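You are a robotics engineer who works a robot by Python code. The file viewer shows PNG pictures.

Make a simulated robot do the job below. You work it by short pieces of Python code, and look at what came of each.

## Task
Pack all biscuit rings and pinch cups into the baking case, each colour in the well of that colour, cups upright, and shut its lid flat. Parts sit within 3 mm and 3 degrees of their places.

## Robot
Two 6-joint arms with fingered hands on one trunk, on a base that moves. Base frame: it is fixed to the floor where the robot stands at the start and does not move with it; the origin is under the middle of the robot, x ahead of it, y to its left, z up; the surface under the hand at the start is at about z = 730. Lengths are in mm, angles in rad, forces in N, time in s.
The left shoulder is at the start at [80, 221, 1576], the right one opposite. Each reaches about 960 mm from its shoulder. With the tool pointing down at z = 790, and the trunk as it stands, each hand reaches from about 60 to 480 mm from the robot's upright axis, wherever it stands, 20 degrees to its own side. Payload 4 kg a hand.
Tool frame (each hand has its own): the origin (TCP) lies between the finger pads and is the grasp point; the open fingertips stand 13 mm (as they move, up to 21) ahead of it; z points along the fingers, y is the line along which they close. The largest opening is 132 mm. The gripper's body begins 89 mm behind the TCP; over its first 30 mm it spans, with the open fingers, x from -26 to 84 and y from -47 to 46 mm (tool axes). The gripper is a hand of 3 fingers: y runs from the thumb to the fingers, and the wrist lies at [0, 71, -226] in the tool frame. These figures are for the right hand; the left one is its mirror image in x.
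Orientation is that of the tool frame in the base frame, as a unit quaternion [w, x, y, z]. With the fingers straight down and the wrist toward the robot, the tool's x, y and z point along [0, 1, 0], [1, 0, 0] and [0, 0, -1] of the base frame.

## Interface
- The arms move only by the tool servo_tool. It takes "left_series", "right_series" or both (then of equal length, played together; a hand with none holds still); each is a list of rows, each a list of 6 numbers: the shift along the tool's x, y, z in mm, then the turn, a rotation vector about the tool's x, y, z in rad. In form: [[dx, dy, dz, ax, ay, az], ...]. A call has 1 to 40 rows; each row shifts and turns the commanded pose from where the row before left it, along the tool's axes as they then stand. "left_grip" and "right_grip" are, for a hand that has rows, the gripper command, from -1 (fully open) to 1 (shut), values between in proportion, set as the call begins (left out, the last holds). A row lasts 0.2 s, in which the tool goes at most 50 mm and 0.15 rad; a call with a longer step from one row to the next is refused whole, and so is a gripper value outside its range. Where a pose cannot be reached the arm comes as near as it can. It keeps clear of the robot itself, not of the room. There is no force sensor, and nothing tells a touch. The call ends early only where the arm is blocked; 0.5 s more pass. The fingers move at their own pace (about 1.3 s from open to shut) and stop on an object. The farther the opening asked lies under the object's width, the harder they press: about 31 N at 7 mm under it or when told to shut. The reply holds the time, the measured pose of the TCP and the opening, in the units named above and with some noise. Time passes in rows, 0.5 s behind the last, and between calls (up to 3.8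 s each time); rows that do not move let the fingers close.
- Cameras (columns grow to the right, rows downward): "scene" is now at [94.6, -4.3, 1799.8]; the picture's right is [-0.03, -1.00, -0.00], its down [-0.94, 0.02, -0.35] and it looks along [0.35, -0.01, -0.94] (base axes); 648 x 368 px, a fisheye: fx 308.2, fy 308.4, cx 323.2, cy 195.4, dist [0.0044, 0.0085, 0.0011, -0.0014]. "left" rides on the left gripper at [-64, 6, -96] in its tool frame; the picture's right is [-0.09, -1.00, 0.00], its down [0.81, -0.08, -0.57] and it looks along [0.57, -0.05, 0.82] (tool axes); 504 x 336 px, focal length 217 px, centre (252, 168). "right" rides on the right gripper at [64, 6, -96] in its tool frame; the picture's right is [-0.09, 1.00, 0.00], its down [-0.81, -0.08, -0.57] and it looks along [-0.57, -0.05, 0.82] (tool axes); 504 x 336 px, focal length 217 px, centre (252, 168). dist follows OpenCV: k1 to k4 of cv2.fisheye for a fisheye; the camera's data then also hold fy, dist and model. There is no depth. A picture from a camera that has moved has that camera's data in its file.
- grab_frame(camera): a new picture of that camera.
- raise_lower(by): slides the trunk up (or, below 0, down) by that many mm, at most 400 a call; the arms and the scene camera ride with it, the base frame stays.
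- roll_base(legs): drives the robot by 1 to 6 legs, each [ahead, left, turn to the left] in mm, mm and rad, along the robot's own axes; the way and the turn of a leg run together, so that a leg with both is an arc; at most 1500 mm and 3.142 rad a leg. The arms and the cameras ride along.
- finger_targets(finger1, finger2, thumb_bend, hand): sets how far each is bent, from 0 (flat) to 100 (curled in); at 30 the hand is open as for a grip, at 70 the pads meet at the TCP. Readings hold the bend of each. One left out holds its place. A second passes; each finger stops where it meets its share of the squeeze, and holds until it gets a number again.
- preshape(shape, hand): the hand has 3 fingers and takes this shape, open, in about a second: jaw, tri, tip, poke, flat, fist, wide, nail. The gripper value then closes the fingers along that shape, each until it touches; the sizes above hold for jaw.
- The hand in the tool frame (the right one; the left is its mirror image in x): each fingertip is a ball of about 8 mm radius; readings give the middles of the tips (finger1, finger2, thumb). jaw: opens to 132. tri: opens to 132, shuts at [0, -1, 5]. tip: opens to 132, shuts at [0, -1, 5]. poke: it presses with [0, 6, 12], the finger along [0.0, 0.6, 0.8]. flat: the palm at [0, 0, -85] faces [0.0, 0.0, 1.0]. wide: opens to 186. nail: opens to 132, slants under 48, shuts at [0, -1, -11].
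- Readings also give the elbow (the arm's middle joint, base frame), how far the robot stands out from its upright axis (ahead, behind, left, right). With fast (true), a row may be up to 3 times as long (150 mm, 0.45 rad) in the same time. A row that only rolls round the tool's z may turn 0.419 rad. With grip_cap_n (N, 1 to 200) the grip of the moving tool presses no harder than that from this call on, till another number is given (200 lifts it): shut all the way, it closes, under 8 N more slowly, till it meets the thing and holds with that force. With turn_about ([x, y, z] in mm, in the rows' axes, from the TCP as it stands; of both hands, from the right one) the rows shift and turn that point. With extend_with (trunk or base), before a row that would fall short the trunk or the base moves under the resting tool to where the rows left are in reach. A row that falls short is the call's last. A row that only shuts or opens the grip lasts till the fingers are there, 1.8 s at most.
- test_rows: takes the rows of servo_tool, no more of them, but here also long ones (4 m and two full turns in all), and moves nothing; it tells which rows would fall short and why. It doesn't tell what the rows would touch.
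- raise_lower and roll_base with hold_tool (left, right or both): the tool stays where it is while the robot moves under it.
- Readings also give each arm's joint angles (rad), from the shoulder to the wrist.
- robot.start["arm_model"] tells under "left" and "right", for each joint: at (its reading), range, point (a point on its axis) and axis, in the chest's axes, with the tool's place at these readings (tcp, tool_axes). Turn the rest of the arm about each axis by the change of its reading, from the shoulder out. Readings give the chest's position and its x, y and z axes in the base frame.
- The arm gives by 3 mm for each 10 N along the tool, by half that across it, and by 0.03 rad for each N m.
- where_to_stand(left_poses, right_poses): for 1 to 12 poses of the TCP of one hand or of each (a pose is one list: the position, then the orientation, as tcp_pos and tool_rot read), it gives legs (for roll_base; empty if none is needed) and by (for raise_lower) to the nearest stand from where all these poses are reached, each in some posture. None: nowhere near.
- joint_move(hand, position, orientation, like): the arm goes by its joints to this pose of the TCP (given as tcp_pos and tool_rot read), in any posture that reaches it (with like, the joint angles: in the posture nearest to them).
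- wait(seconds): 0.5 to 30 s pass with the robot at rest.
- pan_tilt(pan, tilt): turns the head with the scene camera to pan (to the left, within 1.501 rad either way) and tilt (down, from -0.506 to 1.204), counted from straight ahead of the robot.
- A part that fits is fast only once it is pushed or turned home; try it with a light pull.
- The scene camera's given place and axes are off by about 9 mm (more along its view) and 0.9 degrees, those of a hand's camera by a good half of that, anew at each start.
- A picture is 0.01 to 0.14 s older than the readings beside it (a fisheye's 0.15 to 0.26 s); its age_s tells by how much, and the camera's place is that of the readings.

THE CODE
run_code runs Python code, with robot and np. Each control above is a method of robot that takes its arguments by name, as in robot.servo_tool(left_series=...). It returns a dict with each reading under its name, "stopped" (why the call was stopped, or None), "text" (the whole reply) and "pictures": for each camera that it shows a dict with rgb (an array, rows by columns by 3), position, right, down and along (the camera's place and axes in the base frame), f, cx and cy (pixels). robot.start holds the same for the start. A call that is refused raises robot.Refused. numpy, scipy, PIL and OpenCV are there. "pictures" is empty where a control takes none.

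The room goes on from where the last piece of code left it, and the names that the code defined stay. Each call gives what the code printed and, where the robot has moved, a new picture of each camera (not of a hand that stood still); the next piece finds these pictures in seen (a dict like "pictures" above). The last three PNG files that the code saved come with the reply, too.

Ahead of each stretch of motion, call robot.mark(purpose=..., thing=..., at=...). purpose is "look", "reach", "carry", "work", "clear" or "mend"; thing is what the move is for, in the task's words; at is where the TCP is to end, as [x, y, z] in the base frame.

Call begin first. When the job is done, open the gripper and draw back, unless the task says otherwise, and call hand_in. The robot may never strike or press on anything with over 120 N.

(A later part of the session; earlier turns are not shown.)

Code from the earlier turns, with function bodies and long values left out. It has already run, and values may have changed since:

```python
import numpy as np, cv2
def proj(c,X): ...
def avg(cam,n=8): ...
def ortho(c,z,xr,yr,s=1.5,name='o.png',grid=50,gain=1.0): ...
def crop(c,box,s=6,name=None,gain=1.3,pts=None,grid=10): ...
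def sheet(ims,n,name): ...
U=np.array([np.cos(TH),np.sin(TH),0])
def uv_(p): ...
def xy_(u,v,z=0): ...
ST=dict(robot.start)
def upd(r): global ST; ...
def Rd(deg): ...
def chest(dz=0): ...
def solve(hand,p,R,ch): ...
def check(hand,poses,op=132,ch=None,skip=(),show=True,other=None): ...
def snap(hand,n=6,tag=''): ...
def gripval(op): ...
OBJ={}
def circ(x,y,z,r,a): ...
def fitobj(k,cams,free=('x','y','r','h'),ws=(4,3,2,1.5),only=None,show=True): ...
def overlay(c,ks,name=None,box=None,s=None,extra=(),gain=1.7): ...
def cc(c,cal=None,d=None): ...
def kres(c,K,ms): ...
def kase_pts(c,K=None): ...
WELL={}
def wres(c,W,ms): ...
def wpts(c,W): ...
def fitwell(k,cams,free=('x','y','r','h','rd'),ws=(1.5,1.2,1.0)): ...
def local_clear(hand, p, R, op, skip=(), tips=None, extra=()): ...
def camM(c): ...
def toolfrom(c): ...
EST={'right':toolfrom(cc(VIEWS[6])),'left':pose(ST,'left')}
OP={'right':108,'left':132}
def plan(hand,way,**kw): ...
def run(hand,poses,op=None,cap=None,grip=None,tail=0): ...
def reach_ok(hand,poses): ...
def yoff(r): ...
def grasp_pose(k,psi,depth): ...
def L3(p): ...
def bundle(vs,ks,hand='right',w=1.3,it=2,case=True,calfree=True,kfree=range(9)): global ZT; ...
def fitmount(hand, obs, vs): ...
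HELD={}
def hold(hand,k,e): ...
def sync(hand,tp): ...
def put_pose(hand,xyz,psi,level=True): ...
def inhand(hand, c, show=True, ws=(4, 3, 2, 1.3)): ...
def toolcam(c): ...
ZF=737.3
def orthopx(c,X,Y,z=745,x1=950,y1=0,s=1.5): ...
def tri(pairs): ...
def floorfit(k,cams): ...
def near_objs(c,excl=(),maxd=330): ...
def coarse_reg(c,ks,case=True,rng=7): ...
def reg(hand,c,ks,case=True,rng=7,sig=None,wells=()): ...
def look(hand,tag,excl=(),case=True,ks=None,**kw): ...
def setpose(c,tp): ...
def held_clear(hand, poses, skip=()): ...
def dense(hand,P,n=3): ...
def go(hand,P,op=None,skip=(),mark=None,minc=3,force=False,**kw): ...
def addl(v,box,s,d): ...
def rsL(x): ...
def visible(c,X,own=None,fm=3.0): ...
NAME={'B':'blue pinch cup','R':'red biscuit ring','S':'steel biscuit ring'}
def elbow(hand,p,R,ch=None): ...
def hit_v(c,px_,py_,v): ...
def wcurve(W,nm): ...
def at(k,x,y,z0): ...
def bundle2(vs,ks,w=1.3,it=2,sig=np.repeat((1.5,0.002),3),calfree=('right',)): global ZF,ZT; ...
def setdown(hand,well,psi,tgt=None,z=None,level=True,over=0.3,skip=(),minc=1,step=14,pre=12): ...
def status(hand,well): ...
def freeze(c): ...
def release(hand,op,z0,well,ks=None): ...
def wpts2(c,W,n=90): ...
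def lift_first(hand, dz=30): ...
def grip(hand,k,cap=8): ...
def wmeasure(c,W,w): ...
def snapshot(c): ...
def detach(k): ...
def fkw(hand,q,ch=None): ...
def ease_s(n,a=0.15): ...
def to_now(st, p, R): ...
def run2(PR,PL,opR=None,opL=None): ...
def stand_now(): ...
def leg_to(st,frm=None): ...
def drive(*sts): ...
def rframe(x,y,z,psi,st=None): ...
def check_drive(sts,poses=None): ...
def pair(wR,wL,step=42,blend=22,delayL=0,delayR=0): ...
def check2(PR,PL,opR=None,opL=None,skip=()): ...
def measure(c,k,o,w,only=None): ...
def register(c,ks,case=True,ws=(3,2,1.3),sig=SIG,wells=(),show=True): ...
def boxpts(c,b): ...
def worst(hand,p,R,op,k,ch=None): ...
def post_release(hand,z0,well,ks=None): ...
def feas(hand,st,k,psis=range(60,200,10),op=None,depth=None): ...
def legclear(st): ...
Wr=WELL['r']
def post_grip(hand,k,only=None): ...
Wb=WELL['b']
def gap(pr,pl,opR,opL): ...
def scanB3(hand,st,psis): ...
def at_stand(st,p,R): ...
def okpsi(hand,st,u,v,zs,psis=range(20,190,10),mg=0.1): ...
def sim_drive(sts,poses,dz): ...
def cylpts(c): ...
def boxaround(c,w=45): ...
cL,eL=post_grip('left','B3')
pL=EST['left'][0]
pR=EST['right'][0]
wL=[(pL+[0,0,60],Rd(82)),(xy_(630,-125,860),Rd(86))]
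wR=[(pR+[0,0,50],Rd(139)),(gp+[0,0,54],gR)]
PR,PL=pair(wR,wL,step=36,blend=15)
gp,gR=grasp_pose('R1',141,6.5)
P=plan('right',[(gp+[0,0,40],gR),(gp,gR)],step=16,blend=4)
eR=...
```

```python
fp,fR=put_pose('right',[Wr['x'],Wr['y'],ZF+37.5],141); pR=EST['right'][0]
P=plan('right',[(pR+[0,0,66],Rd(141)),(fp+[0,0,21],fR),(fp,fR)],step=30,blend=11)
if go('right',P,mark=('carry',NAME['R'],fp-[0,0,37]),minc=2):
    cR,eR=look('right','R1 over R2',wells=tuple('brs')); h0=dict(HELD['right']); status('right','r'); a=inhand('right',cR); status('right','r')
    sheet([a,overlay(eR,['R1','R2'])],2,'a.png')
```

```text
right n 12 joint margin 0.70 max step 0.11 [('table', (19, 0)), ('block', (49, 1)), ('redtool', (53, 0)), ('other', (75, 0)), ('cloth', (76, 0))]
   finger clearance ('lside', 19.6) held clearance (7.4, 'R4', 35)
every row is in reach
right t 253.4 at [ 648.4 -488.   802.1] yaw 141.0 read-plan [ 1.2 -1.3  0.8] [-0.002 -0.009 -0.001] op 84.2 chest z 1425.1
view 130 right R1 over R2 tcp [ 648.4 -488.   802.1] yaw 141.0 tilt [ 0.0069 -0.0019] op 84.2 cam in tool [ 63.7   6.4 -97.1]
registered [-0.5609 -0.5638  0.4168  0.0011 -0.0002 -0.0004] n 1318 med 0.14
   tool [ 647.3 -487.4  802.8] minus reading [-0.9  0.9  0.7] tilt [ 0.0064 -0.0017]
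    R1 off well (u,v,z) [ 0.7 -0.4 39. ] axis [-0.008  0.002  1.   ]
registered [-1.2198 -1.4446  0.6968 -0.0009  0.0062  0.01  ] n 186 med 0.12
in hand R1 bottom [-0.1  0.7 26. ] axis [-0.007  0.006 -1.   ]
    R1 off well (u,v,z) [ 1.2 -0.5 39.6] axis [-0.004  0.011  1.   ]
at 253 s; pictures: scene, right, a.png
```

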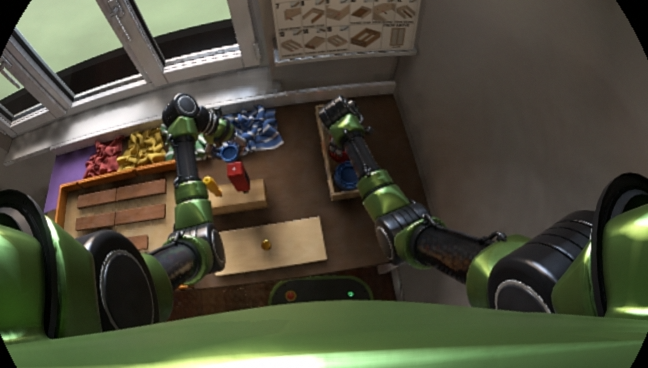

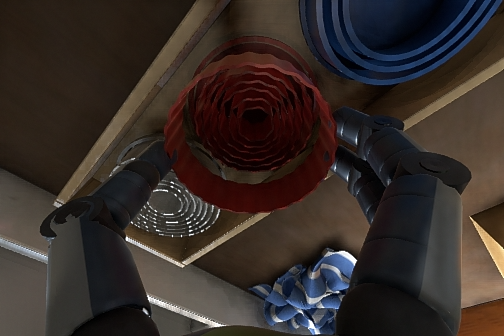

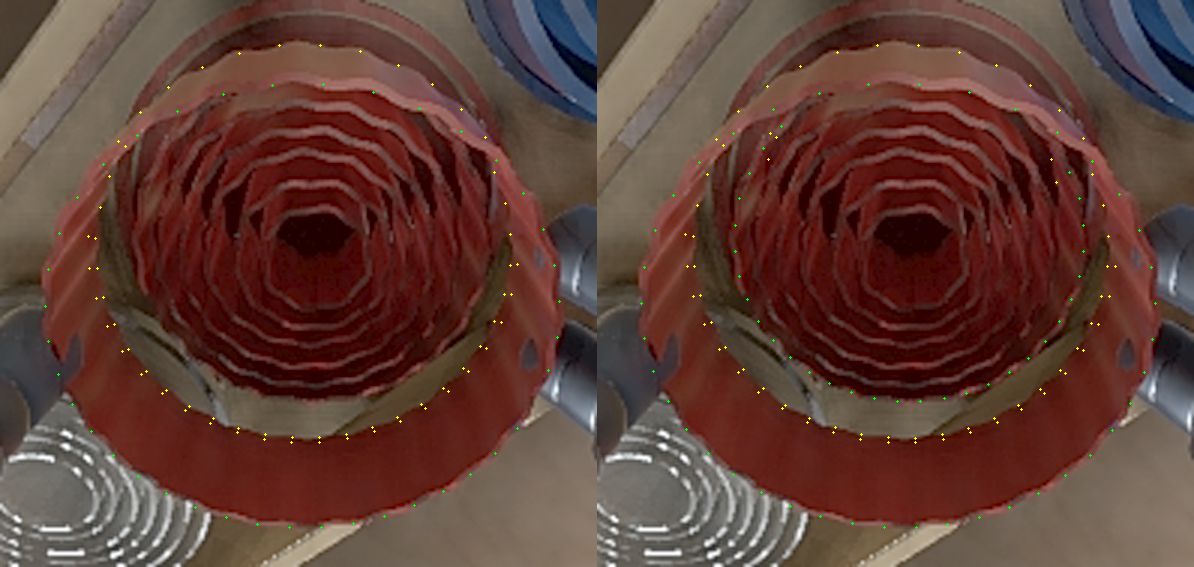

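```python
HELD['right']['b']=np.array([0.0,0.85,26.2]); HELD['right']['ax']=np.array([-0.004,0.004,-1.]); sync('right',EST['right'])
innerR=('R4','R6','R3','R5','R7','R2')
def wellpts(e,W): return [(proj(e,circ(W['x'],W['y'],ZF+6,r_,np.linspace(0,6.28,50))),(255,0,255)) for r_ in (W['r'],W['r']-2.6)]
if setdown('right','r',141,z=ZF+9,skip=innerR,pre=6,over=0):
    cR,eR=look('right','R1 low',wells=tuple('brs'),excl=('R4','R6','R3')); status('right','r'); h0=dict(HELD['right']); a=inhand('right',cR); status('right','r'); print(ST['right_fingertips'])
    overlay(eR,['R1','R2'],name='a.png',extra=wellpts(eR,Wr),box=(140,20,360,230),s=5)
```

```text
right n 4 joint margin 0.91 max step 0.04 [('table', (29, 3)), ('ledge', (142, 0)), ('rwall', (145, 0)), ('board', (167, 0)), ('cloth', (168, 3))]
   finger clearance ('B1', 8.0) held clearance (10.6, 'rside', 0)
every row is in reach
right t 254.7 at [ 648.6 -488.6  773.4] yaw 141.0 read-plan [ 1.7 -2.   1. ] [-0.004  0.003 -0.001] op 84.2 chest z 1425.7
view 131 right R1 low tcp [ 648.6 -488.6  773.4] yaw 141.0 tilt [-0.0025  0.0013] op 84.2 cam in tool [ 64.4   7.1 -95.1]
registered [ 0.3108  0.1887  0.4     0.0014 -0.0004 -0.0008] n 1190 med 0.15
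   tool [ 646.5 -487.1  772.6] minus reading [-1.7  2.  -0.8] tilt [-0.003   0.0011]
    R1 off well (u,v,z) [-0.1 -0.1  9.2] axis [0.004 0.005 1.   ]
registered [-0.3897  0.8159 -0.5293  0.006   0.0039  0.0044] n 180 med 0.17
in hand R1 bottom [-0.6  0.8 27. ] axis [ 0.006  0.01  -1.   ]
    R1 off well (u,v,z) [0.4 0.3 8.3] axis [-0.007  0.003  1.   ]
[[12.0, 53.1, 4.9], [-12.3, 51.6, 4.8], [-0.3, -51.1, 4.3]]
at 255 s; pictures: scene, right, a.png
```

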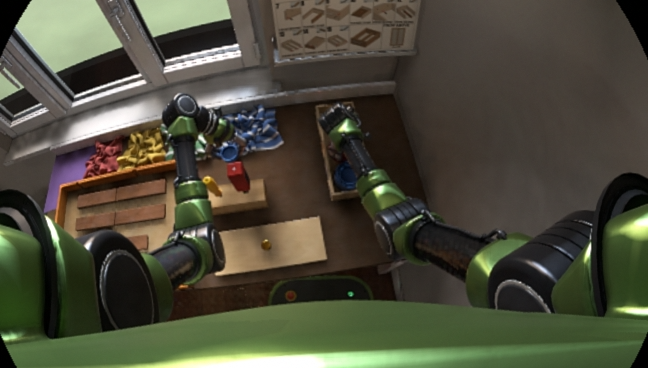

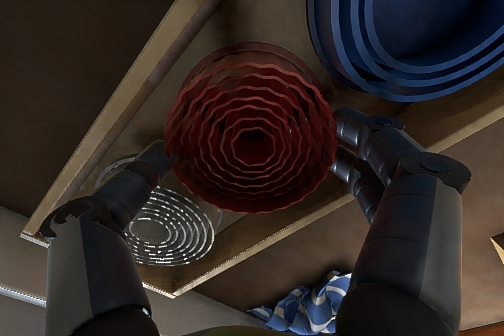

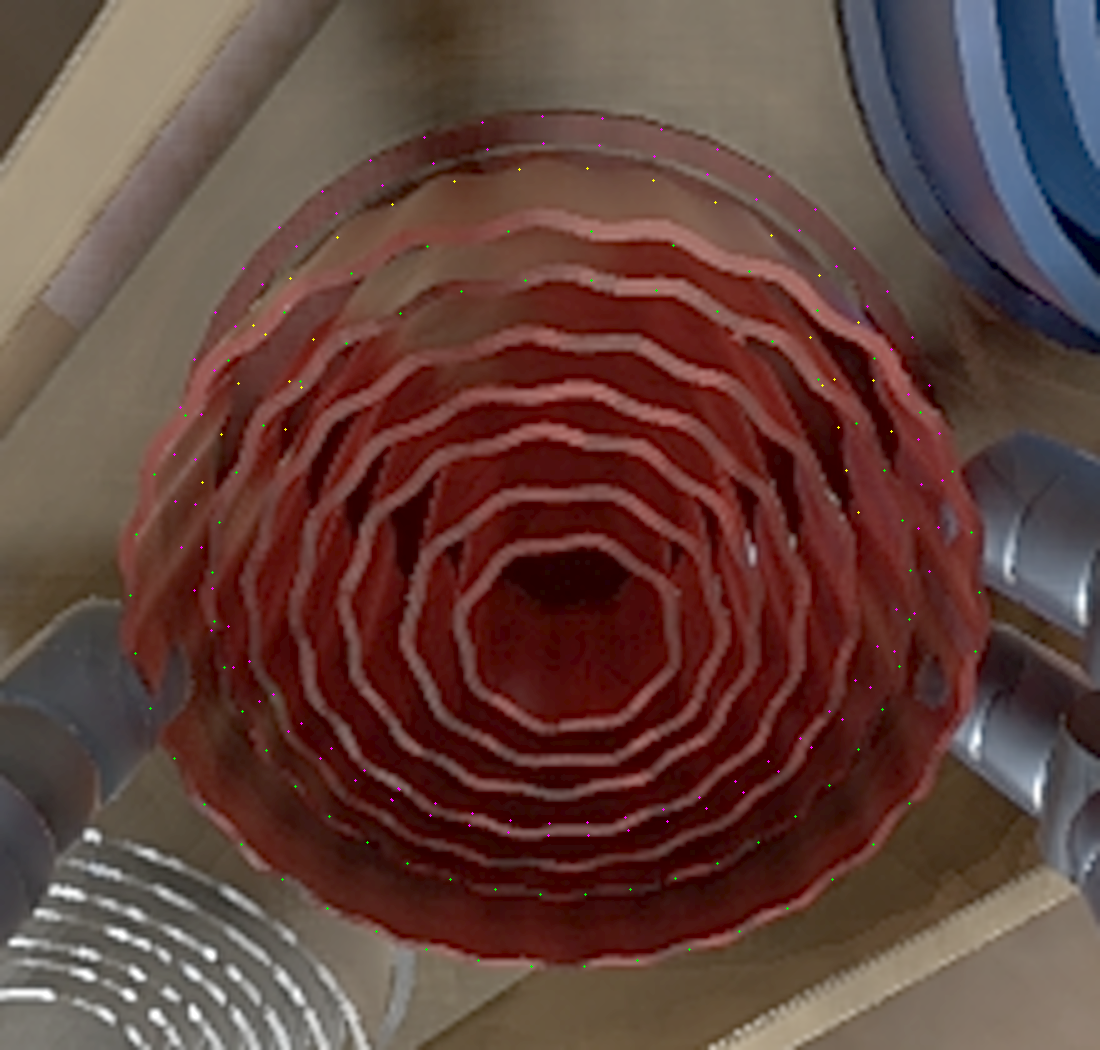

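```python
HELD['right'].update(h0); sync('right',EST['right']); pR,RR=EST['right']
P=plan('right',[(pR+[0,0,-9.6],RR)],step=6)
if go('right',P,skip=innerR,minc=1):
    cR,eR=look('right','R1 down',wells=tuple('brs'),excl=('R4','R6','R3')); status('right','r'); print(ST['right_fingertips'])
    overlay(eR,['R1','R2'],name='a.png',extra=wellpts(eR,Wr),box=(140,20,360,230),s=5)
    print(local_clear('right',*EST['right'],96,innerR+('R1',)))
```

```text
right n 3 joint margin 0.97 max step 0.02 [('table', (20, 2)), ('rwall', (146, 2)), ('ledge', (151, 0)), ('cloth', (167, 2)), ('upstand', (170, 2))]
   finger clearance ('lside', 5.9) held clearance (10.7, 'rside', 8)
every row is in reach
right t 255.5 at [ 647.9 -488.2  764.3] yaw 141.0 read-plan [ 1.1 -1.4  1.3] [-0.002 -0.001 -0.   ] op 83.9 chest z 1425.8
view 132 right R1 down tcp [ 647.9 -488.2  764.3] yaw 141.0 tilt [-0.0019 -0.0006] op 83.9 cam in tool [ 65.2   6.9 -95.9]
registered [-0.2924  0.6882  0.9424  0.0012 -0.0008 -0.0001] n 1147 med 0.15
   tool [ 646.2 -487.2  764.1] minus reading [-1.4  1.4 -0.2] tilt [-0.0034  0.0004]
    R1 off well (u,v,z) [-0.4 -0.2  0.6] axis [0.004 0.005 1.   ]
[[12.0, 53.1, 4.9], [-12.3, 51.6, 4.8], [-0.3, -51.1, 4.3]]
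[('B1', 5.0), ('lside', 5.1), ('B2', 12.4)]
at 256 s; pictures: scene, right, a.png
```

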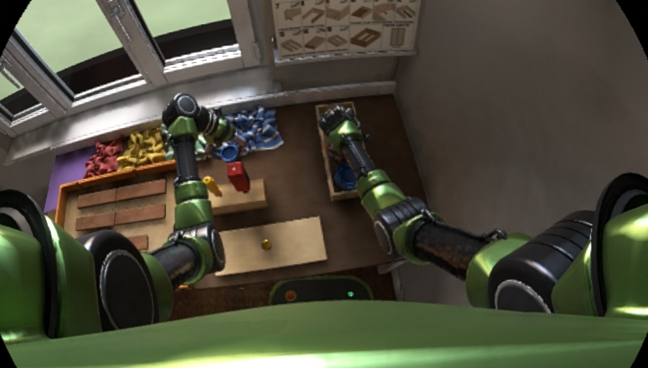

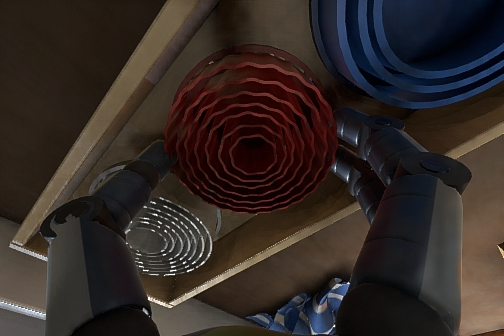

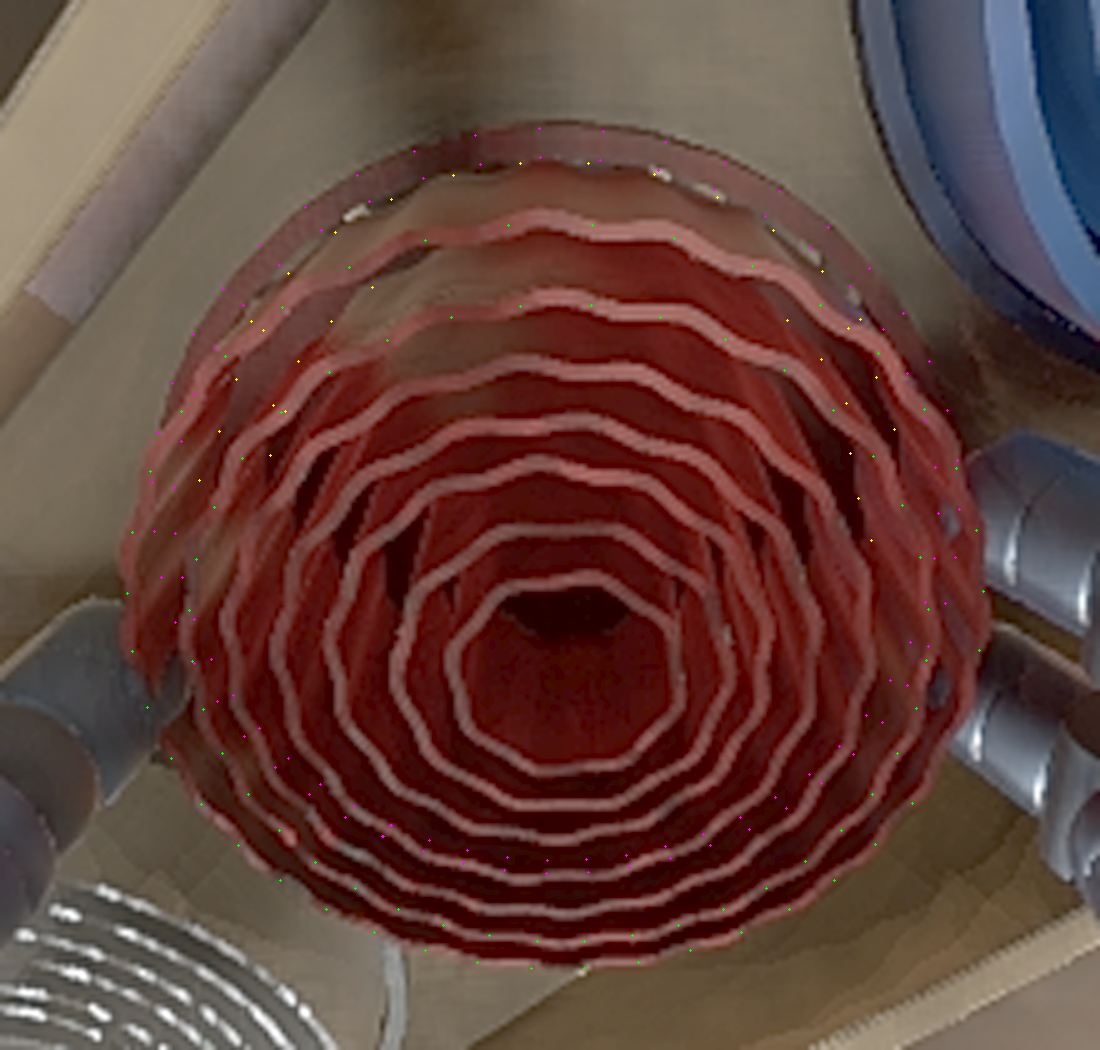

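```python
cR,eR=release('right',97,ZF,'r')
HELD['left']['b']=np.array([-0.7,0.3,16.6]); HELD['left']['ax']=np.array([0.005,0.005,-1.]); 
pL=EST['left'][0]; pR=EST['right'][0]
tb=0.5*np.array([Wb['x'],Wb['y']])+0.5*np.array([OBJ['B4']['x'],OBJ['B4']['y']])
for ps in (60,75,90,105):
    fpL,fRL=put_pose('left',[tb[0],tb[1],777],ps); ch=chest()
    print(ps,[(u,v,pr,gap((xy_(u,v,815),Rd(pr)),(fpL,fRL),60,55)) for u,v,pr in ((350,-520,140),(350,-540,150),(340,-560,140))])
for ps in (130,140,150,160,170,180,190):
    print(ps,'knob',[round(solve('right',xy_(360,-199,z),Rd(ps),chest())[1],2) for z in (760,830)],'case',ps-90,[round(solve('right',xy_(646,-486,z),Rd(ps-90),chest())[1],2) for z in (800,850)])
```

```text
right t 256.6 at [ 647.9 -487.6  761.9] yaw 141.0 read-plan [ 1.6 -0.9 -2.2] [ 0.     0.001 -0.001] op 94.9 chest z 1425.7
view 133 right R1 released tcp [ 647.9 -487.6  761.9] yaw 141.0 tilt [-0.0044  0.0007] op 94.9 cam in tool [ 64.4   6.5 -96.3]
registered [ 0.4892 -0.1303  0.0806  0.0016 -0.0002 -0.0007] n 1415 med 0.15
   tool [ 645.9 -486.6  762.4] minus reading [-1.7  1.5  0.5] tilt [-0.0033  0.0009]
R1 xy 502.2 -633.3 uv [ 645.6 -486.3] d 92.4 h 29.9 z0 737.2 t 1.6 n 120 med 0.13
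   >> R1 off well (u,v) [-0.2  0.1] tips [[12.4, 56.8, 5.1], [-12.0, 56.8, 5.6], [-0.2, -57.9, 3.7]]
60 [(350, -520, 140, (104, np.float64(0.51), np.float64(0.61))), (350, -540, 150, (102, np.float64(0.48), np.float64(0.61))), (340, -560, 140, (126, np.float64(0.48), np.float64(0.61)))]
75 [(350, -520, 140, (107, np.float64(0.51), np.float64(0.76))), (350, -540, 150, (113, np.float64(0.48), np.float64(0.76))), (340, -560, 140, (131, np.float64(0.48), np.float64(0.76)))]
90 [(350, -520, 140, (101, np.float64(0.51), np.float64(0.9))), (350, -540, 150, (116, np.float64(0.48), np.float64(0.9))), (340, -560, 140, (136, np.float64(0.48), np.float64(0.9)))]
105 [(350, -520, 140, (92, np.float64(0.51), np.float64(0.6))), (350, -540, 150, (114, np.float64(0.48), np.float64(0.6))), (340, -560, 140, (131, np.float64(0.48), np.float64(0.6)))]
130 knob [np.float64(0.29), np.float64(0.12)] case 40 [-9, np.float64(-0.02)]
140 knob [np.float64(0.38), np.float64(0.22)] case 50 [np.float64(0.26), np.float64(0.02)]
150 knob [np.float64(0.48), np.float64(0.32)] case 60 [np.float64(0.26), np.float64(0.07)]
160 knob [np.float64(0.59), np.float64(0.43)] case 70 [np.float64(0.3), np.float64(0.13)]
170 knob [np.float64(0.64), np.float64(0.54)] case 80 [np.float64(0.35), np.float64(0.21)]
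180 knob [np.float64(0.65), np.float64(0.64)] case 90 [np.float64(0.43), np.float64(0.29)]
190 knob [np.float64(0.67), np.float64(0.67)] case 100 [np.float64(0.51), np.float64(0.38)]
at 257 s; pictures: scene, right
```

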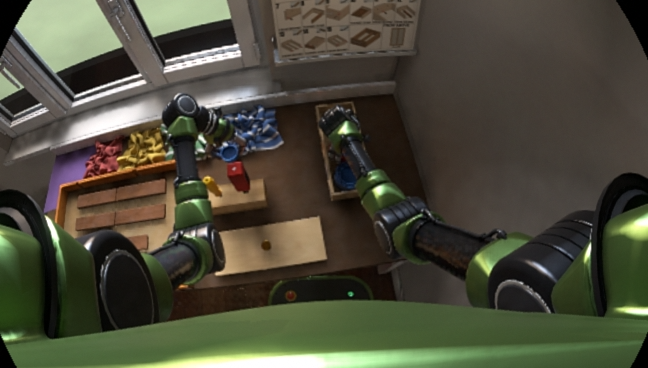

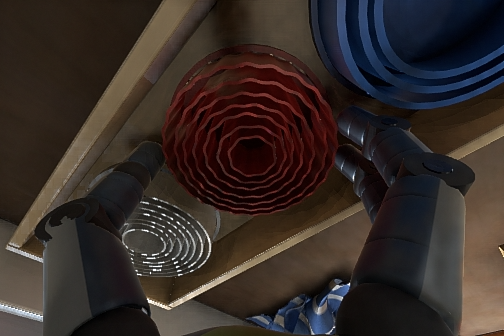

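```python
fpL,fRL=put_pose('left',[tb[0],tb[1],777],92)
wR=[(pR+[0,0,52],Rd(141)),(xy_(500,-530,835),Rd(150)),(xy_(355,-505,815),Rd(160))]
wL=[(xy_(625,-300,860),Rd(88)),(xy_(565,-440,825),Rd(91)),(fpL+[0,0,12],fRL),(fpL,fRL)]
for dl in (3,5,7):
    PR,PL=pair(wR,wL,delayL=dl); ok=check2(PR,PL,skip=innerR+('R1',))
```

```text
right n 16 joint margin 0.49 max step 0.12 [('table', (24, 0)), ('rwall', (89, 15)), ('other', (95, 14)), ('lid', (113, 15)), ('ledge', (143, 2))]
   finger clearance ('lside', 4.4) held (99,)
left n 16 joint margin 0.20 max step 0.08 [('table', (50, 15)), ('redtool', (53, 3)), ('block', (66, 7)), ('yeltool', (78, 2)), ('cloth', (88, 0))]
   finger clearance ('B2', 11.6) held (8.2, 'B2', 47)
every row is in reach
right n 18 joint margin 0.49 max step 0.11 [('table', (23, 0)), ('rwall', (89, 17)), ('other', (96, 16)), ('lid', (113, 17)), ('ledge', (144, 2))]
   finger clearance ('lside', 4.3) held (99,)
left n 18 joint margin 0.20 max step 0.08 [('table', (50, 17)), ('redtool', (53, 5)), ('block', (66, 9)), ('yeltool', (78, 4)), ('cloth', (88, 0))]
   finger clearance ('B2', 11.6) held (8.2, 'B2', 53)
every row is in reach
right n 20 joint margin 0.49 max step 0.10 [('table', (22, 0)), ('rwall', (89, 19)), ('other', (97, 19)), ('lid', (113, 19)), ('ledge', (143, 3))]
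   finger clearance ('lside', 4.2) held (99,)
left n 20 joint margin 0.20 max step 0.08 [('table', (50, 19)), ('redtool', (53, 7)), ('block', (66, 11)), ('yeltool', (78, 6)), ('cloth', (88, 0))]
   finger clearance ('B2', 11.6) held (8.2, 'B2', 59)
every row is in reach
at 257 s; pictures: scene
```

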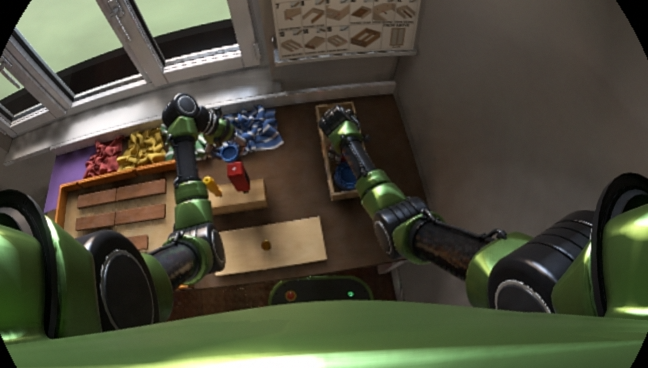

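```python
PR,PL=pair(wR,wL,delayL=2)
if check2(PR,PL,skip=innerR+('R1',)):
    robot.mark(purpose='carry',thing=NAME['B'],at=L3(fpL-[0,0,12]))
    run2(PR,PL)
    cL,eL=look('left','B3 over B4',wells=tuple('brs'),rng=8); snapshot(cL); status('left','b')
    cR,eR=look('right','right waits',wells=()); snapshot(cR)
    overlay(eL,['B3','B4','B2','B1'],name='a.png'); crop(eR,(0,0,504,336),2,'b.png',1.4,grid=20)
```

```text
right n 15 joint margin 0.49 max step 0.13 [('table', (24, 0)), ('rwall', (89, 14)), ('other', (95, 13)), ('lid', (113, 14)), ('ledge', (143, 2))]
   finger clearance ('lside', 4.4) held (99,)
left n 15 joint margin 0.20 max step 0.08 [('table', (50, 14)), ('redtool', (53, 2)), ('block', (66, 6)), ('yeltool', (78, 1)), ('cloth', (88, 0))]
   finger clearance ('B2', 11.6) held (8.2, 'B2', 44)
every row is in reach
right t 260.9 at [ 357.7 -507.2  815.5] yaw 160.4 read-plan [ 2.1 -2.8  0.5] [0.004 0.    0.007] op 94.7 chest z 1424.8
left t 260.9 at [ 540.6 -489.1  796.3] yaw 92.1 read-plan [ 1.6 -4.   2.7] [ 0.006 -0.003  0.001] op 47.9 chest z 1424.8
view 134 left B3 over B4 tcp [ 540.6 -489.1  796.3] yaw 92.1 tilt [-0.0007  0.0121] op 47.9 cam in tool [-62.6   6.5 -94.7]
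registered [-0.0311  1.0337  1.6462  0.0048 -0.0004 -0.0035] n 508 med 0.24
   tool [ 539.2 -487.5  793.2] minus reading [-1.   1.9 -3.1] tilt [0.0055 0.0104]
    B3 off well (u,v,z) [ 1.2 -1.8 39.4] axis [-0.009 -0.004  1.   ]
view 135 right right waits tcp [ 357.7 -507.2  815.5] yaw 160.4 tilt [-0.0001  0.0045] op 94.7 cam in tool [ 65.1   6.9 -95.2]
registered [ 0.4964  0.6662  0.5767  0.0016 -0.0002  0.0013] n 292 med 0.15
   tool [ 355.3 -506.7  814.9] minus reading [-2.2  1.1 -0.6] tilt [0.0001 0.0044]
at 261 s; pictures: scene, right, left, a.png, b.png
```

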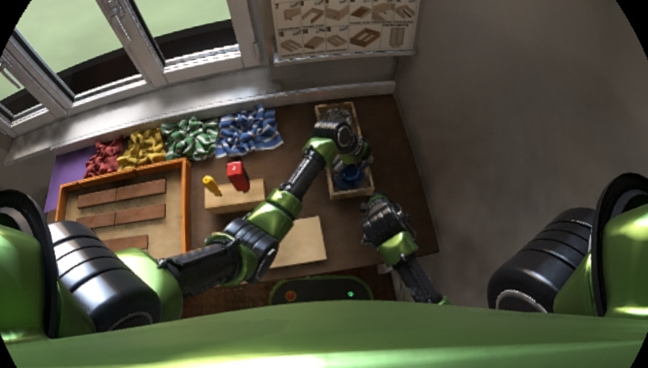

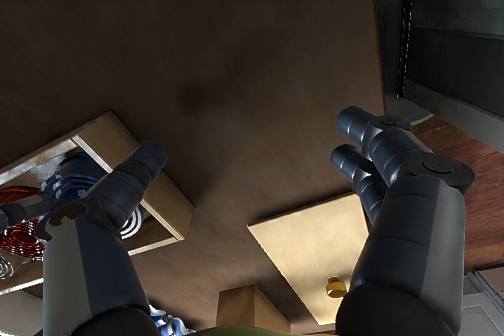

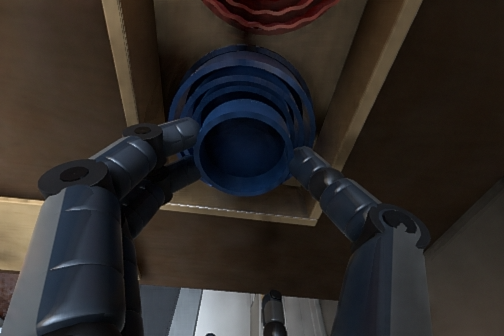

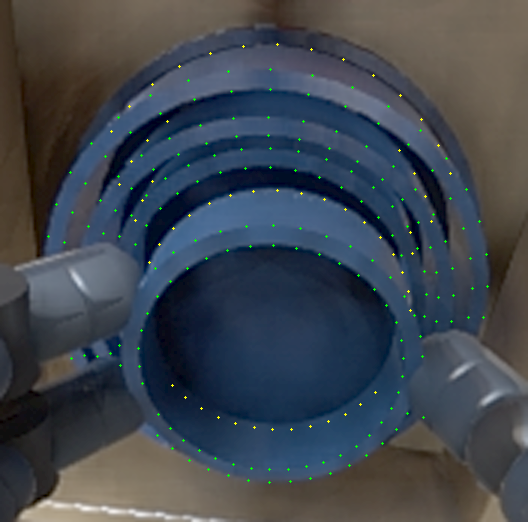

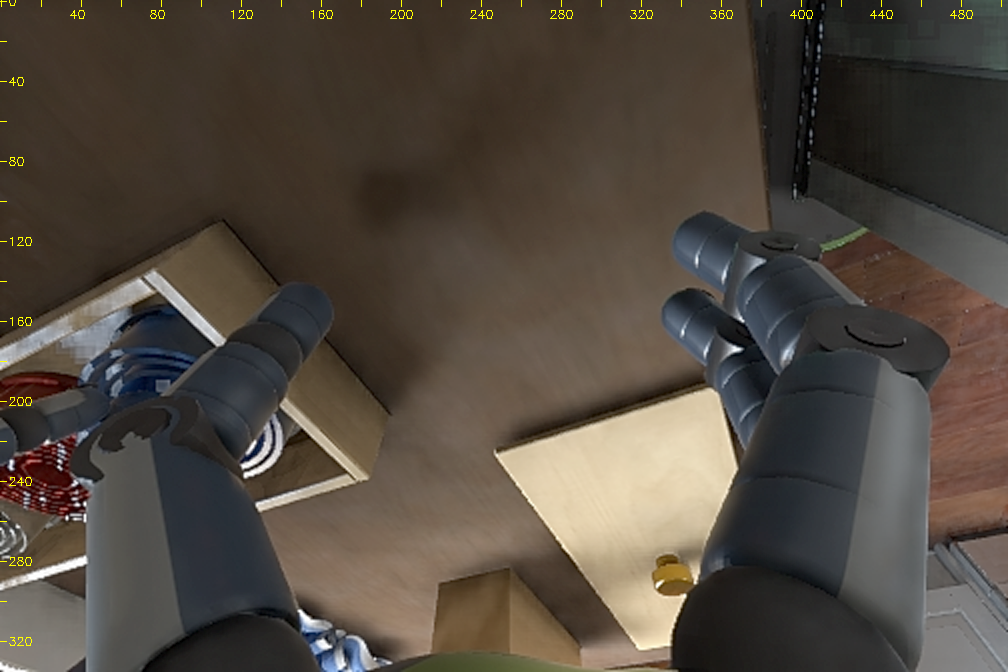

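```python
fpL,fRL=put_pose('left',[tb[0],tb[1],780.8-16.6],92)
P=plan('left',[(fpL+[0,0,8.5],fRL),(fpL,fRL)],step=6,blend=2)
if go('left',P,skip=('B1','B2','B4'),mark=('carry',NAME['B'],fpL)):
    cL,eL=look('left','B3 low',wells=tuple('brs')); status('left','b'); print(ST['left_fingertips'])
    overlay(eL,['B3','B4','B2','B1'],name='a.png')
```

```text
left n 4 joint margin 0.87 max step 0.02 [('table', (38, 3)), ('other', (93, 3)), ('lid', (118, 3)), ('redtool', (124, 3)), ('rwall', (196, 0))]
   finger clearance ('rside', 12.4) held clearance (27.6, 'near', 5)
every row is in reach
left t 262.2 at [ 538.2 -487.5  783.2] yaw 92.1 read-plan [-0.4 -1.8  2.4] [0.002 0.009 0.001] op 47.9 chest z 1424.9
view 136 left B3 low tcp [ 538.2 -487.5  783.2] yaw 92.1 tilt [-0.0133  0.0075] op 47.9 cam in tool [-63.8   7.2 -95.3]
registered [ 0.108   1.7242  1.3781  0.0041 -0.0013 -0.0016] n 539 med 0.24
   tool [ 537.6 -485.3  781.3] minus reading [-0.   2.3 -1.9] tilt [-0.0065  0.0055]
    B3 off well (u,v,z) [-0.7  0.3 27.5] axis [0.003 0.    1.   ]
[[-11.9, 32.4, 5.3], [11.3, 31.2, 4.5], [-0.3, -32.0, 4.2]]
at 262 s; pictures: scene, left, a.png
```

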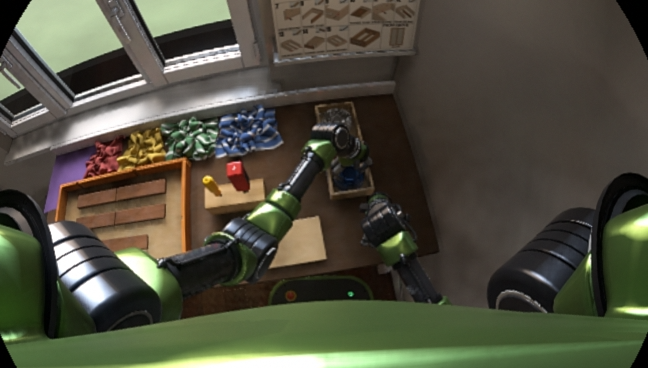

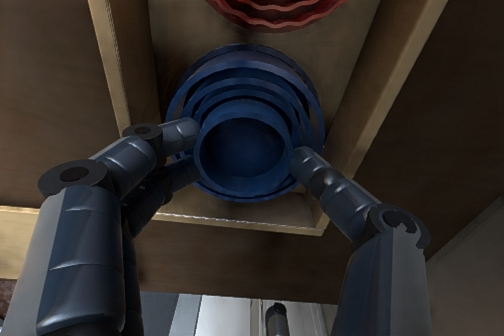

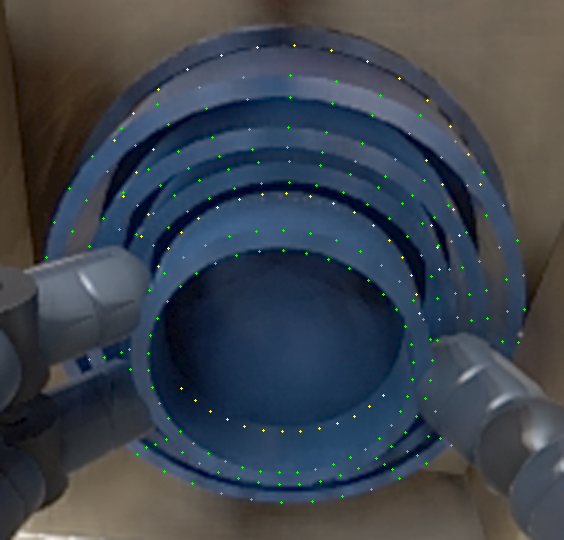

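```python
cL,eL=release('left',57,751.3,'b')
fitobj('B3',[eL],free=('x','y','z0'),ws=(2,1.5,1.2),only=('to','ti'))
for k in ('B4','B2','B1'):
    o=dict(OBJ[k]); fitobj(k,[eL],free=('x','y'),ws=(1.5,1.2),only=('to','ti')); print('   off',uv_([OBJ[k]['x']-Wb['x'],OBJ[k]['y']-Wb['y']])); OBJ[k].update(o)
overlay(eL,['B3','B4','B2','B1'],name='a.png');
```

```text
left t 263.4 at [ 538.  -487.5  782.9] yaw 92.1 read-plan [-0.2 -2.3  1.6] [ 0.002  0.007 -0.002] op 57.2 chest z 1424.8
view 137 left B3 released tcp [ 538.  -487.5  782.9] yaw 92.1 tilt [-0.0133  0.0075] op 57.2 cam in tool [-63.8   7.2 -95.3]
registered [-0.2427  1.4623  1.3178  0.0028 -0.0004 -0.0002] n 663 med 0.23
   tool [ 537.4 -485.1  781. ] minus reading [ 0.1  2.5 -1.9] tilt [-0.0082  0.0043]
B3 xy 401.9 -605.8 uv [ 541.6 -484.9] d 54.6 h 17.4 z0 751.3 t 3.4 n 205 med 0.42
   >> B3 off well (u,v) [2.8 0.3] tips [[-11.9, 37.0, 5.1], [12.1, 36.1, 5.0], [-0.1, -38.4, 4.6]]
B3 xy 401.4 -605.7 uv [ 541.1 -485. ] d 54.6 h 17.4 z0 750.1 t 3.4 n 200 med 0.13
B4 xy 399.0 -605.4 uv [ 538.7 -485.3] d 67.2 h 21.8 z0 746.8 t 3.4 n 194 med 0.15
   off [-0.1 -0.1]
B2 xy 397.8 -606.2 uv [ 537.8 -486.3] d 79.7 h 26.8 z0 742.0 t 3.1 n 163 med 0.13
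   off [-1.  -1.1]
B1 xy 399.3 -605.3 uv [ 539.  -485.1] d 92.8 h 31.4 z0 737.3 t 3.2 n 144 med 0.15
   off [0.2 0.2]
at 263 s; pictures: scene, left, a.png
```

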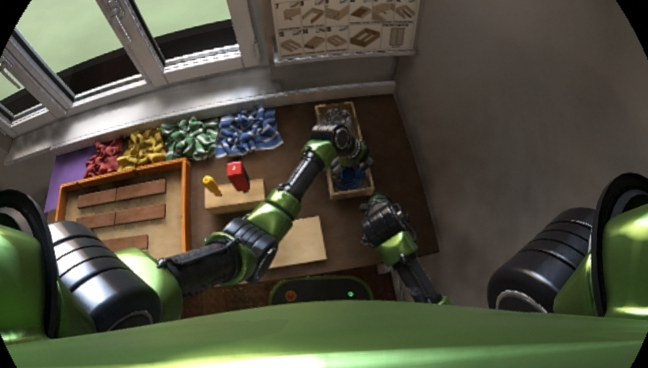

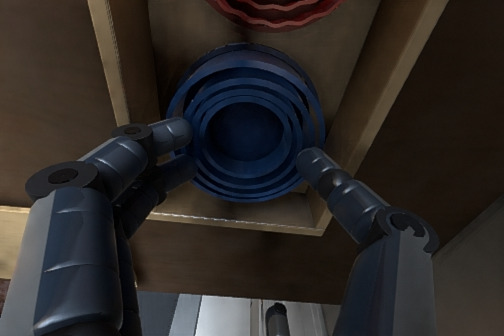

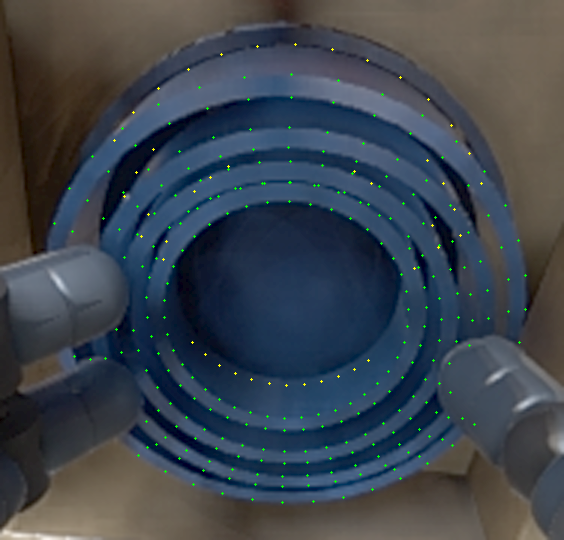

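```python
OBJ['B3']['z0']=751.3; fitobj('B3',[eL],free=('x','y','r','t'),ws=(2,1.5,1.2),only=('to','ti')); print(uv_([OBJ['B3']['x']-Wb['x'],OBJ['B3']['y']-Wb['y']]))
o=dict(OBJ['B4']); fitobj('B4',[eL],free=('x','y','r','t'),ws=(1.5,1.2),only=('to','ti')); OBJ['B4'].update(o)
o=dict(OBJ['B2']); fitobj('B2',[eL],free=('x','y','r','t'),ws=(1.5,1.2),only=('to','ti')); OBJ['B2'].update(o)
o=dict(OBJ['B1']); fitobj('B1',[eL],free=('x','y','r','t'),ws=(1.5,1.2),only=('to','ti')); OBJ['B1'].update(o)
c0=xy_(*uv_([Wb['x'],Wb['y']])); ortho(eL,768.7,(c0[0]-55,c0[0]+55),(c0[1]-55,c0[1]+55),s=8,name='a.png',grid=0,gain=2.0)
print({k:v for k,v in ST.items() if 'left' in k and ('bend' in k or 'finger' in k)})
```

```text
B3 xy 402.0 -605.8 uv [ 541.7 -484.9] d 53.9 h 17.4 z0 751.3 t 3.2 n 204 med 0.09
[2.9 0.3]
B4 xy 399.0 -605.4 uv [ 538.7 -485.3] d 67.0 h 21.8 z0 746.8 t 3.2 n 190 med 0.13
B2 xy 397.8 -606.2 uv [ 537.8 -486.3] d 79.9 h 26.8 z0 742.0 t 3.2 n 165 med 0.10
B1 xy 399.3 -605.2 uv [ 538.9 -485. ] d 93.0 h 31.4 z0 737.3 t 3.2 n 150 med 0.12
{'left_bend': [52.0, 53.0, 52.0], 'left_fingertips': [[-11.9, 37.0, 5.1], [12.1, 36.1, 5.0], [-0.1, -38.4, 4.6]]}
at 263 s; pictures: a.png
```

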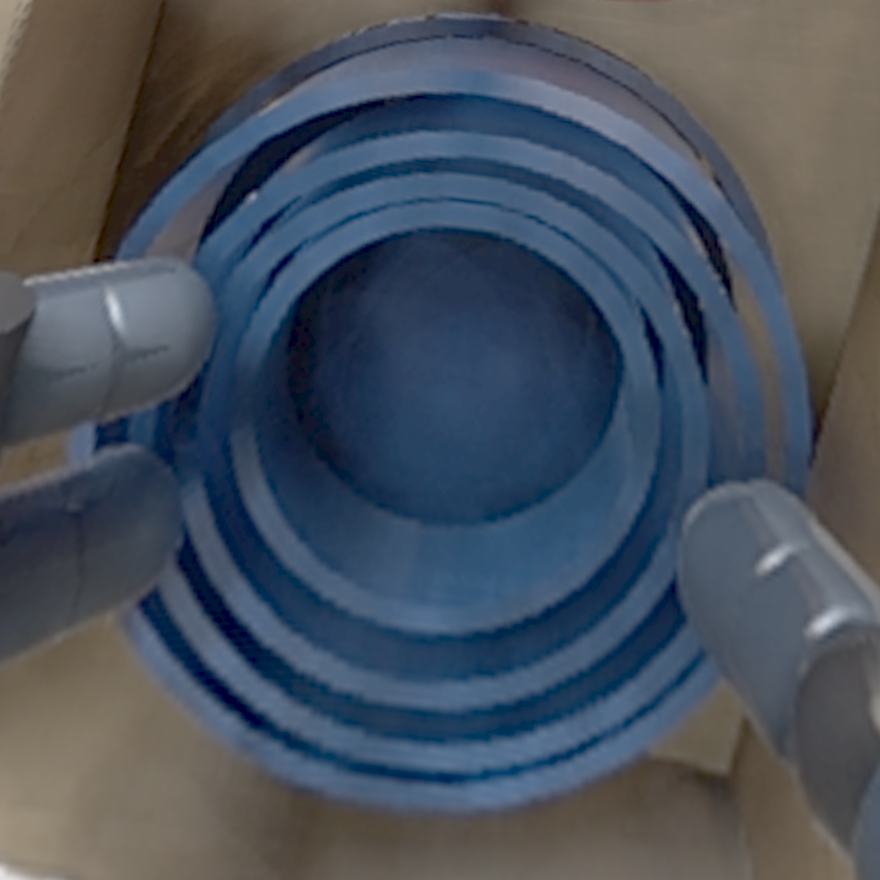

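```python
OBJ['B2']['x'],OBJ['B2']['y']=xy_(537.8,-486.3)[:2]
pL,RL=EST['left']; B3c=np.array([OBJ['B3']['x'],OBJ['B3']['y'],768.7])
robot.mark(purpose='mend',thing=NAME['B'],at=L3(B3c-18*U+[0,0,5]))
run('left',plan('left',[(pL+[0,0,28],RL)],step=16))
r=upd(robot.preshape(shape='poke',hand='left')); print(ST['left_fingertips'],ST['left_bend'],ST['left_opening'])
cL=snap('left',tag='poke'); crop(cc(cL),(0,0,504,336),2,'a.png',1.6,grid=20)
Sn=avg('scene',4); Sn['hand']='scene'; cR=snap('right',tag='sees poke'); sheet([crop(Sn,(290,100,400,220),6,None,1.6,grid=0),crop(cR,(0,130,170,310),4,None,1.6,grid=0)],2,'b.png')
```

```text
left t 264.6 at [ 539.1 -488.1  810.5] yaw 92.1 read-plan [ 0.9 -3.3  1.5] [ 0.003  0.005 -0.002] op 57.5 chest z 1424.8
[[-12.3, 13.2, -21.3], [11.7, 12.9, -20.9], [-0.4, 25.5, -12.5]] [75.0, 75.0, 76.0] 0.2
view 138 left poke tcp [ 539.2 -488.2  810.6] yaw 92.1 tilt [-0.0133  0.0075] op 0.2 cam in tool [-64.1   7.1 -95.5]
view 139 right sees poke tcp [ 357.7 -507.2  815.5] yaw 160.4 tilt [0.0017 0.0054] op 94.7 cam in tool [ 64.9   6.8 -95.3]
at 266 s; pictures: scene, left, a.png, b.png
```

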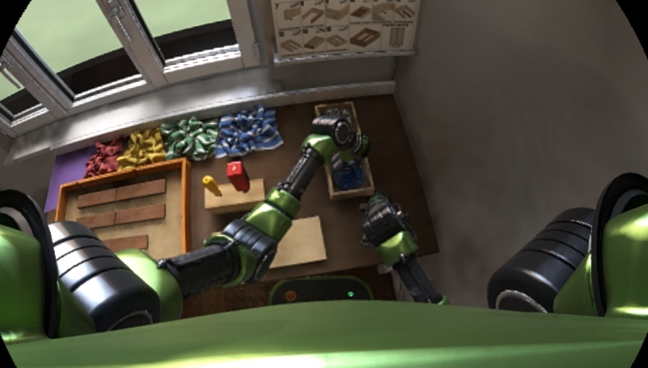

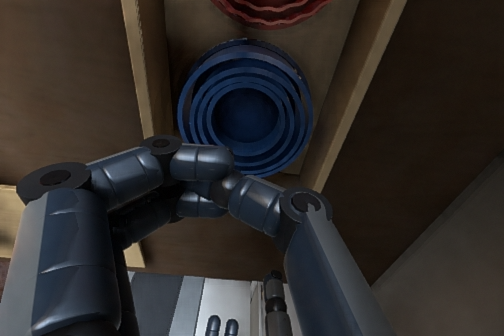

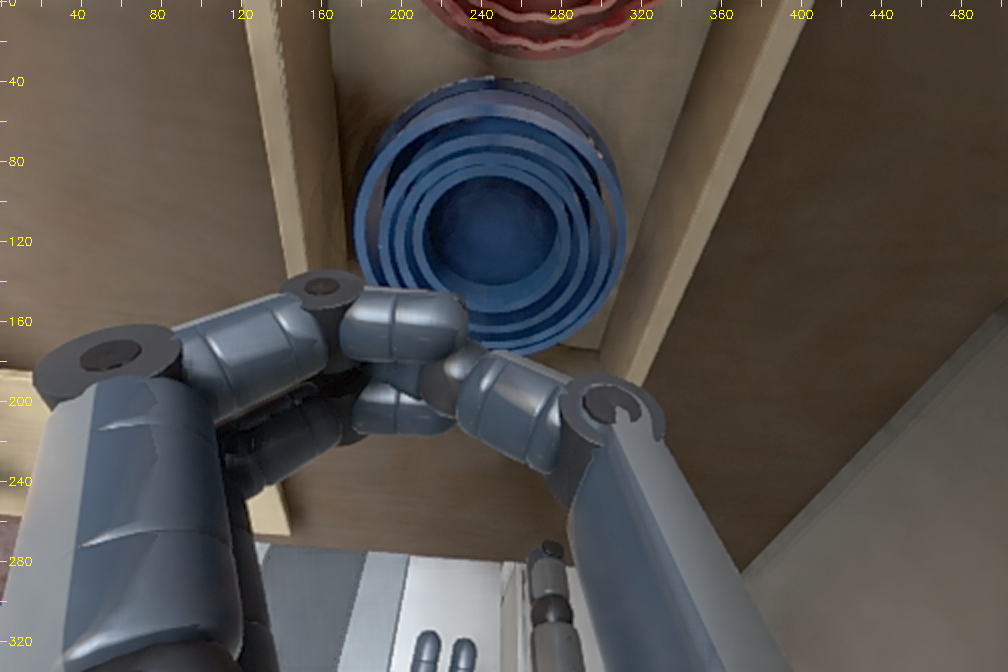

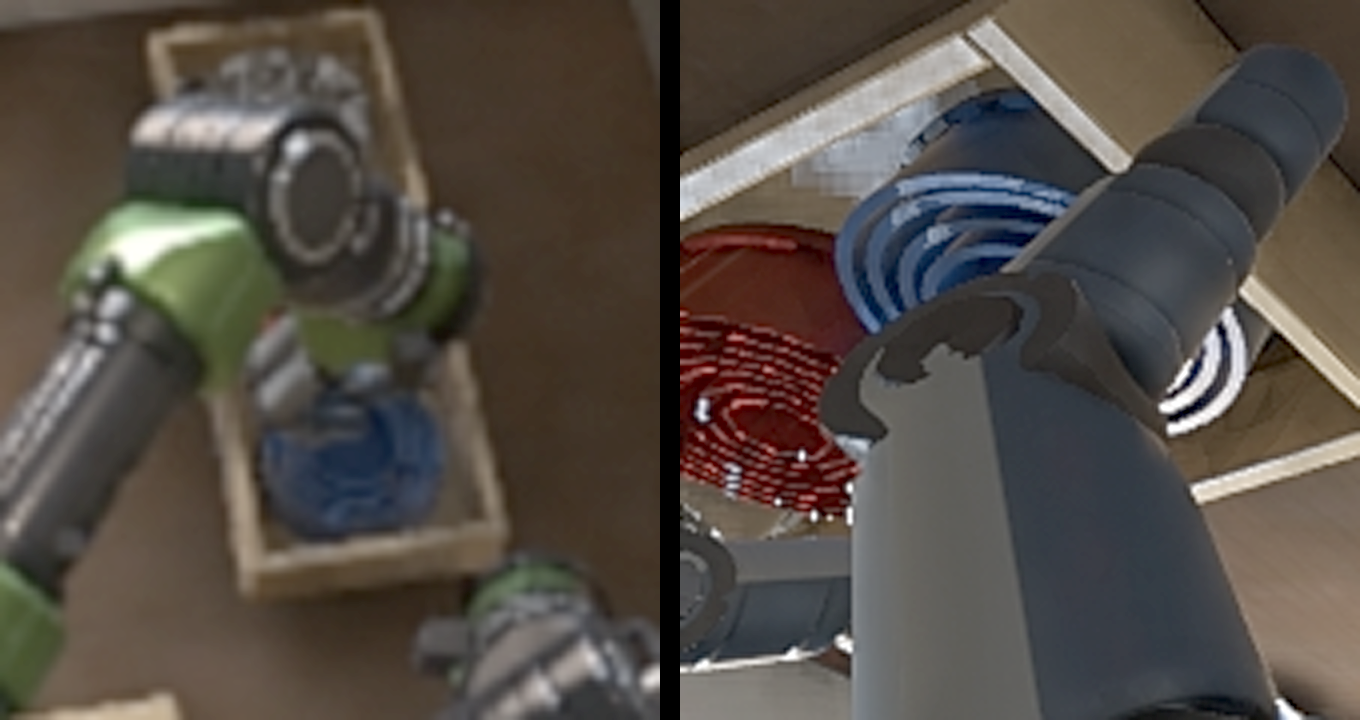

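```python
print(r['text']); g=robot.grab_frame(camera='left'); print(g['text']); print(g.keys())
```

```text
clock: 266.2
left_tcp_pos: [398.7, -608.3, 810.6]
left_tool_rot: [-0.007, 0.109, 0.994, 0.003]
left_opening: 0.2
left_shape: poke
left_bend: [75.0, 75.0, 76.0]
left_fingertips: [[-12.3, 13.2, -21.3], [11.7, 12.9, -20.9], [-0.4, 25.5, -12.5]]
left_joint angles: [-0.553, 0.281, 0.0, 1.29, 0.564, -1.138, 2.173]
left_elbow: [212.8, -262.8, 1074.1]
right_tcp_pos: [218.3, -581.0, 815.5]
right_tool_rot: [0.002, -0.468, 0.884, 0.002]
right_opening: 94.7
right_shape: jaw
right_bend: [41.0, 41.0, 42.0]
right_fingertips: [[12.4, 56.8, 5.1], [-12.0, 56.8, 5.6], [-0.2, -57.9, 3.7]]
right_joint angles: [-0.469, -0.504, 0.0, 2.077, -0.482, -1.047, -2.33]
right_elbow: [-181.2, -568.6, 1077.0]
trunk travel left (down, up): [-678.0, 162.0]
robot x, y, heading: [-24.0, -321.1, -0.395]
stands out: [591.0, 290.0, 318.0, 358.0]
chest position: [-24.5, -324.7, 1424.8]
chest axes: [[0.9251, -0.3797, -0.0014], [0.3797, 0.9251, 0.0007], [0.001, -0.0011, 1.0]]
head pan, tilt: [-0.026, 1.213]
taken
dict_keys(['stopped', 'text', 'taken', 'pictures'])
at 266 s; pictures: none, as the robot has not moved
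```

```python
eL=reg('left',cL,['B1','B2','B4','B3'],case=True,wells=tuple('brs'),rng=4)
pL,RL=EST['left']; Rv=Rd(90)
tp=B3c-9*U+[0,0,28]
run('left',plan('left',[(tp,Rv)],step=8),grip=-1.0)
print(ST['left_fingertips'],ST['left_bend'],ST['left_opening'],ST['left_shape'])
cL=snap('left',tag='poke open'); crop(cc(cL),(0,0,504,336),2,'a.png',1.6,grid=20);
```

```text
registered [-0.7579  1.7584  2.3491  0.0045  0.0023  0.0002] n 774 med 0.17
   tool [ 538.  -485.5  808.2] minus reading [-0.4  2.9 -2.4] tilt [-0.009   0.0031]
left t 267.2 at [ 533.4 -486.7  799. ] yaw 90.1 read-plan [ 0.2 -1.8  2.3] [0.004 0.003 0.002] op 0.2 chest z 1424.8
[[-12.1, 14.0, -21.2], [12.7, 13.7, -20.7], [-0.3, 26.7, -13.3]] [75.0, 75.0, 76.0] 0.2 poke
view 140 left poke open tcp [ 533.4 -486.7  799. ] yaw 90.1 tilt [-0.0035  0.0045] op 0.2 cam in tool [-63.9   6.9 -94.9]
at 267 s; pictures: scene, left, a.png
```

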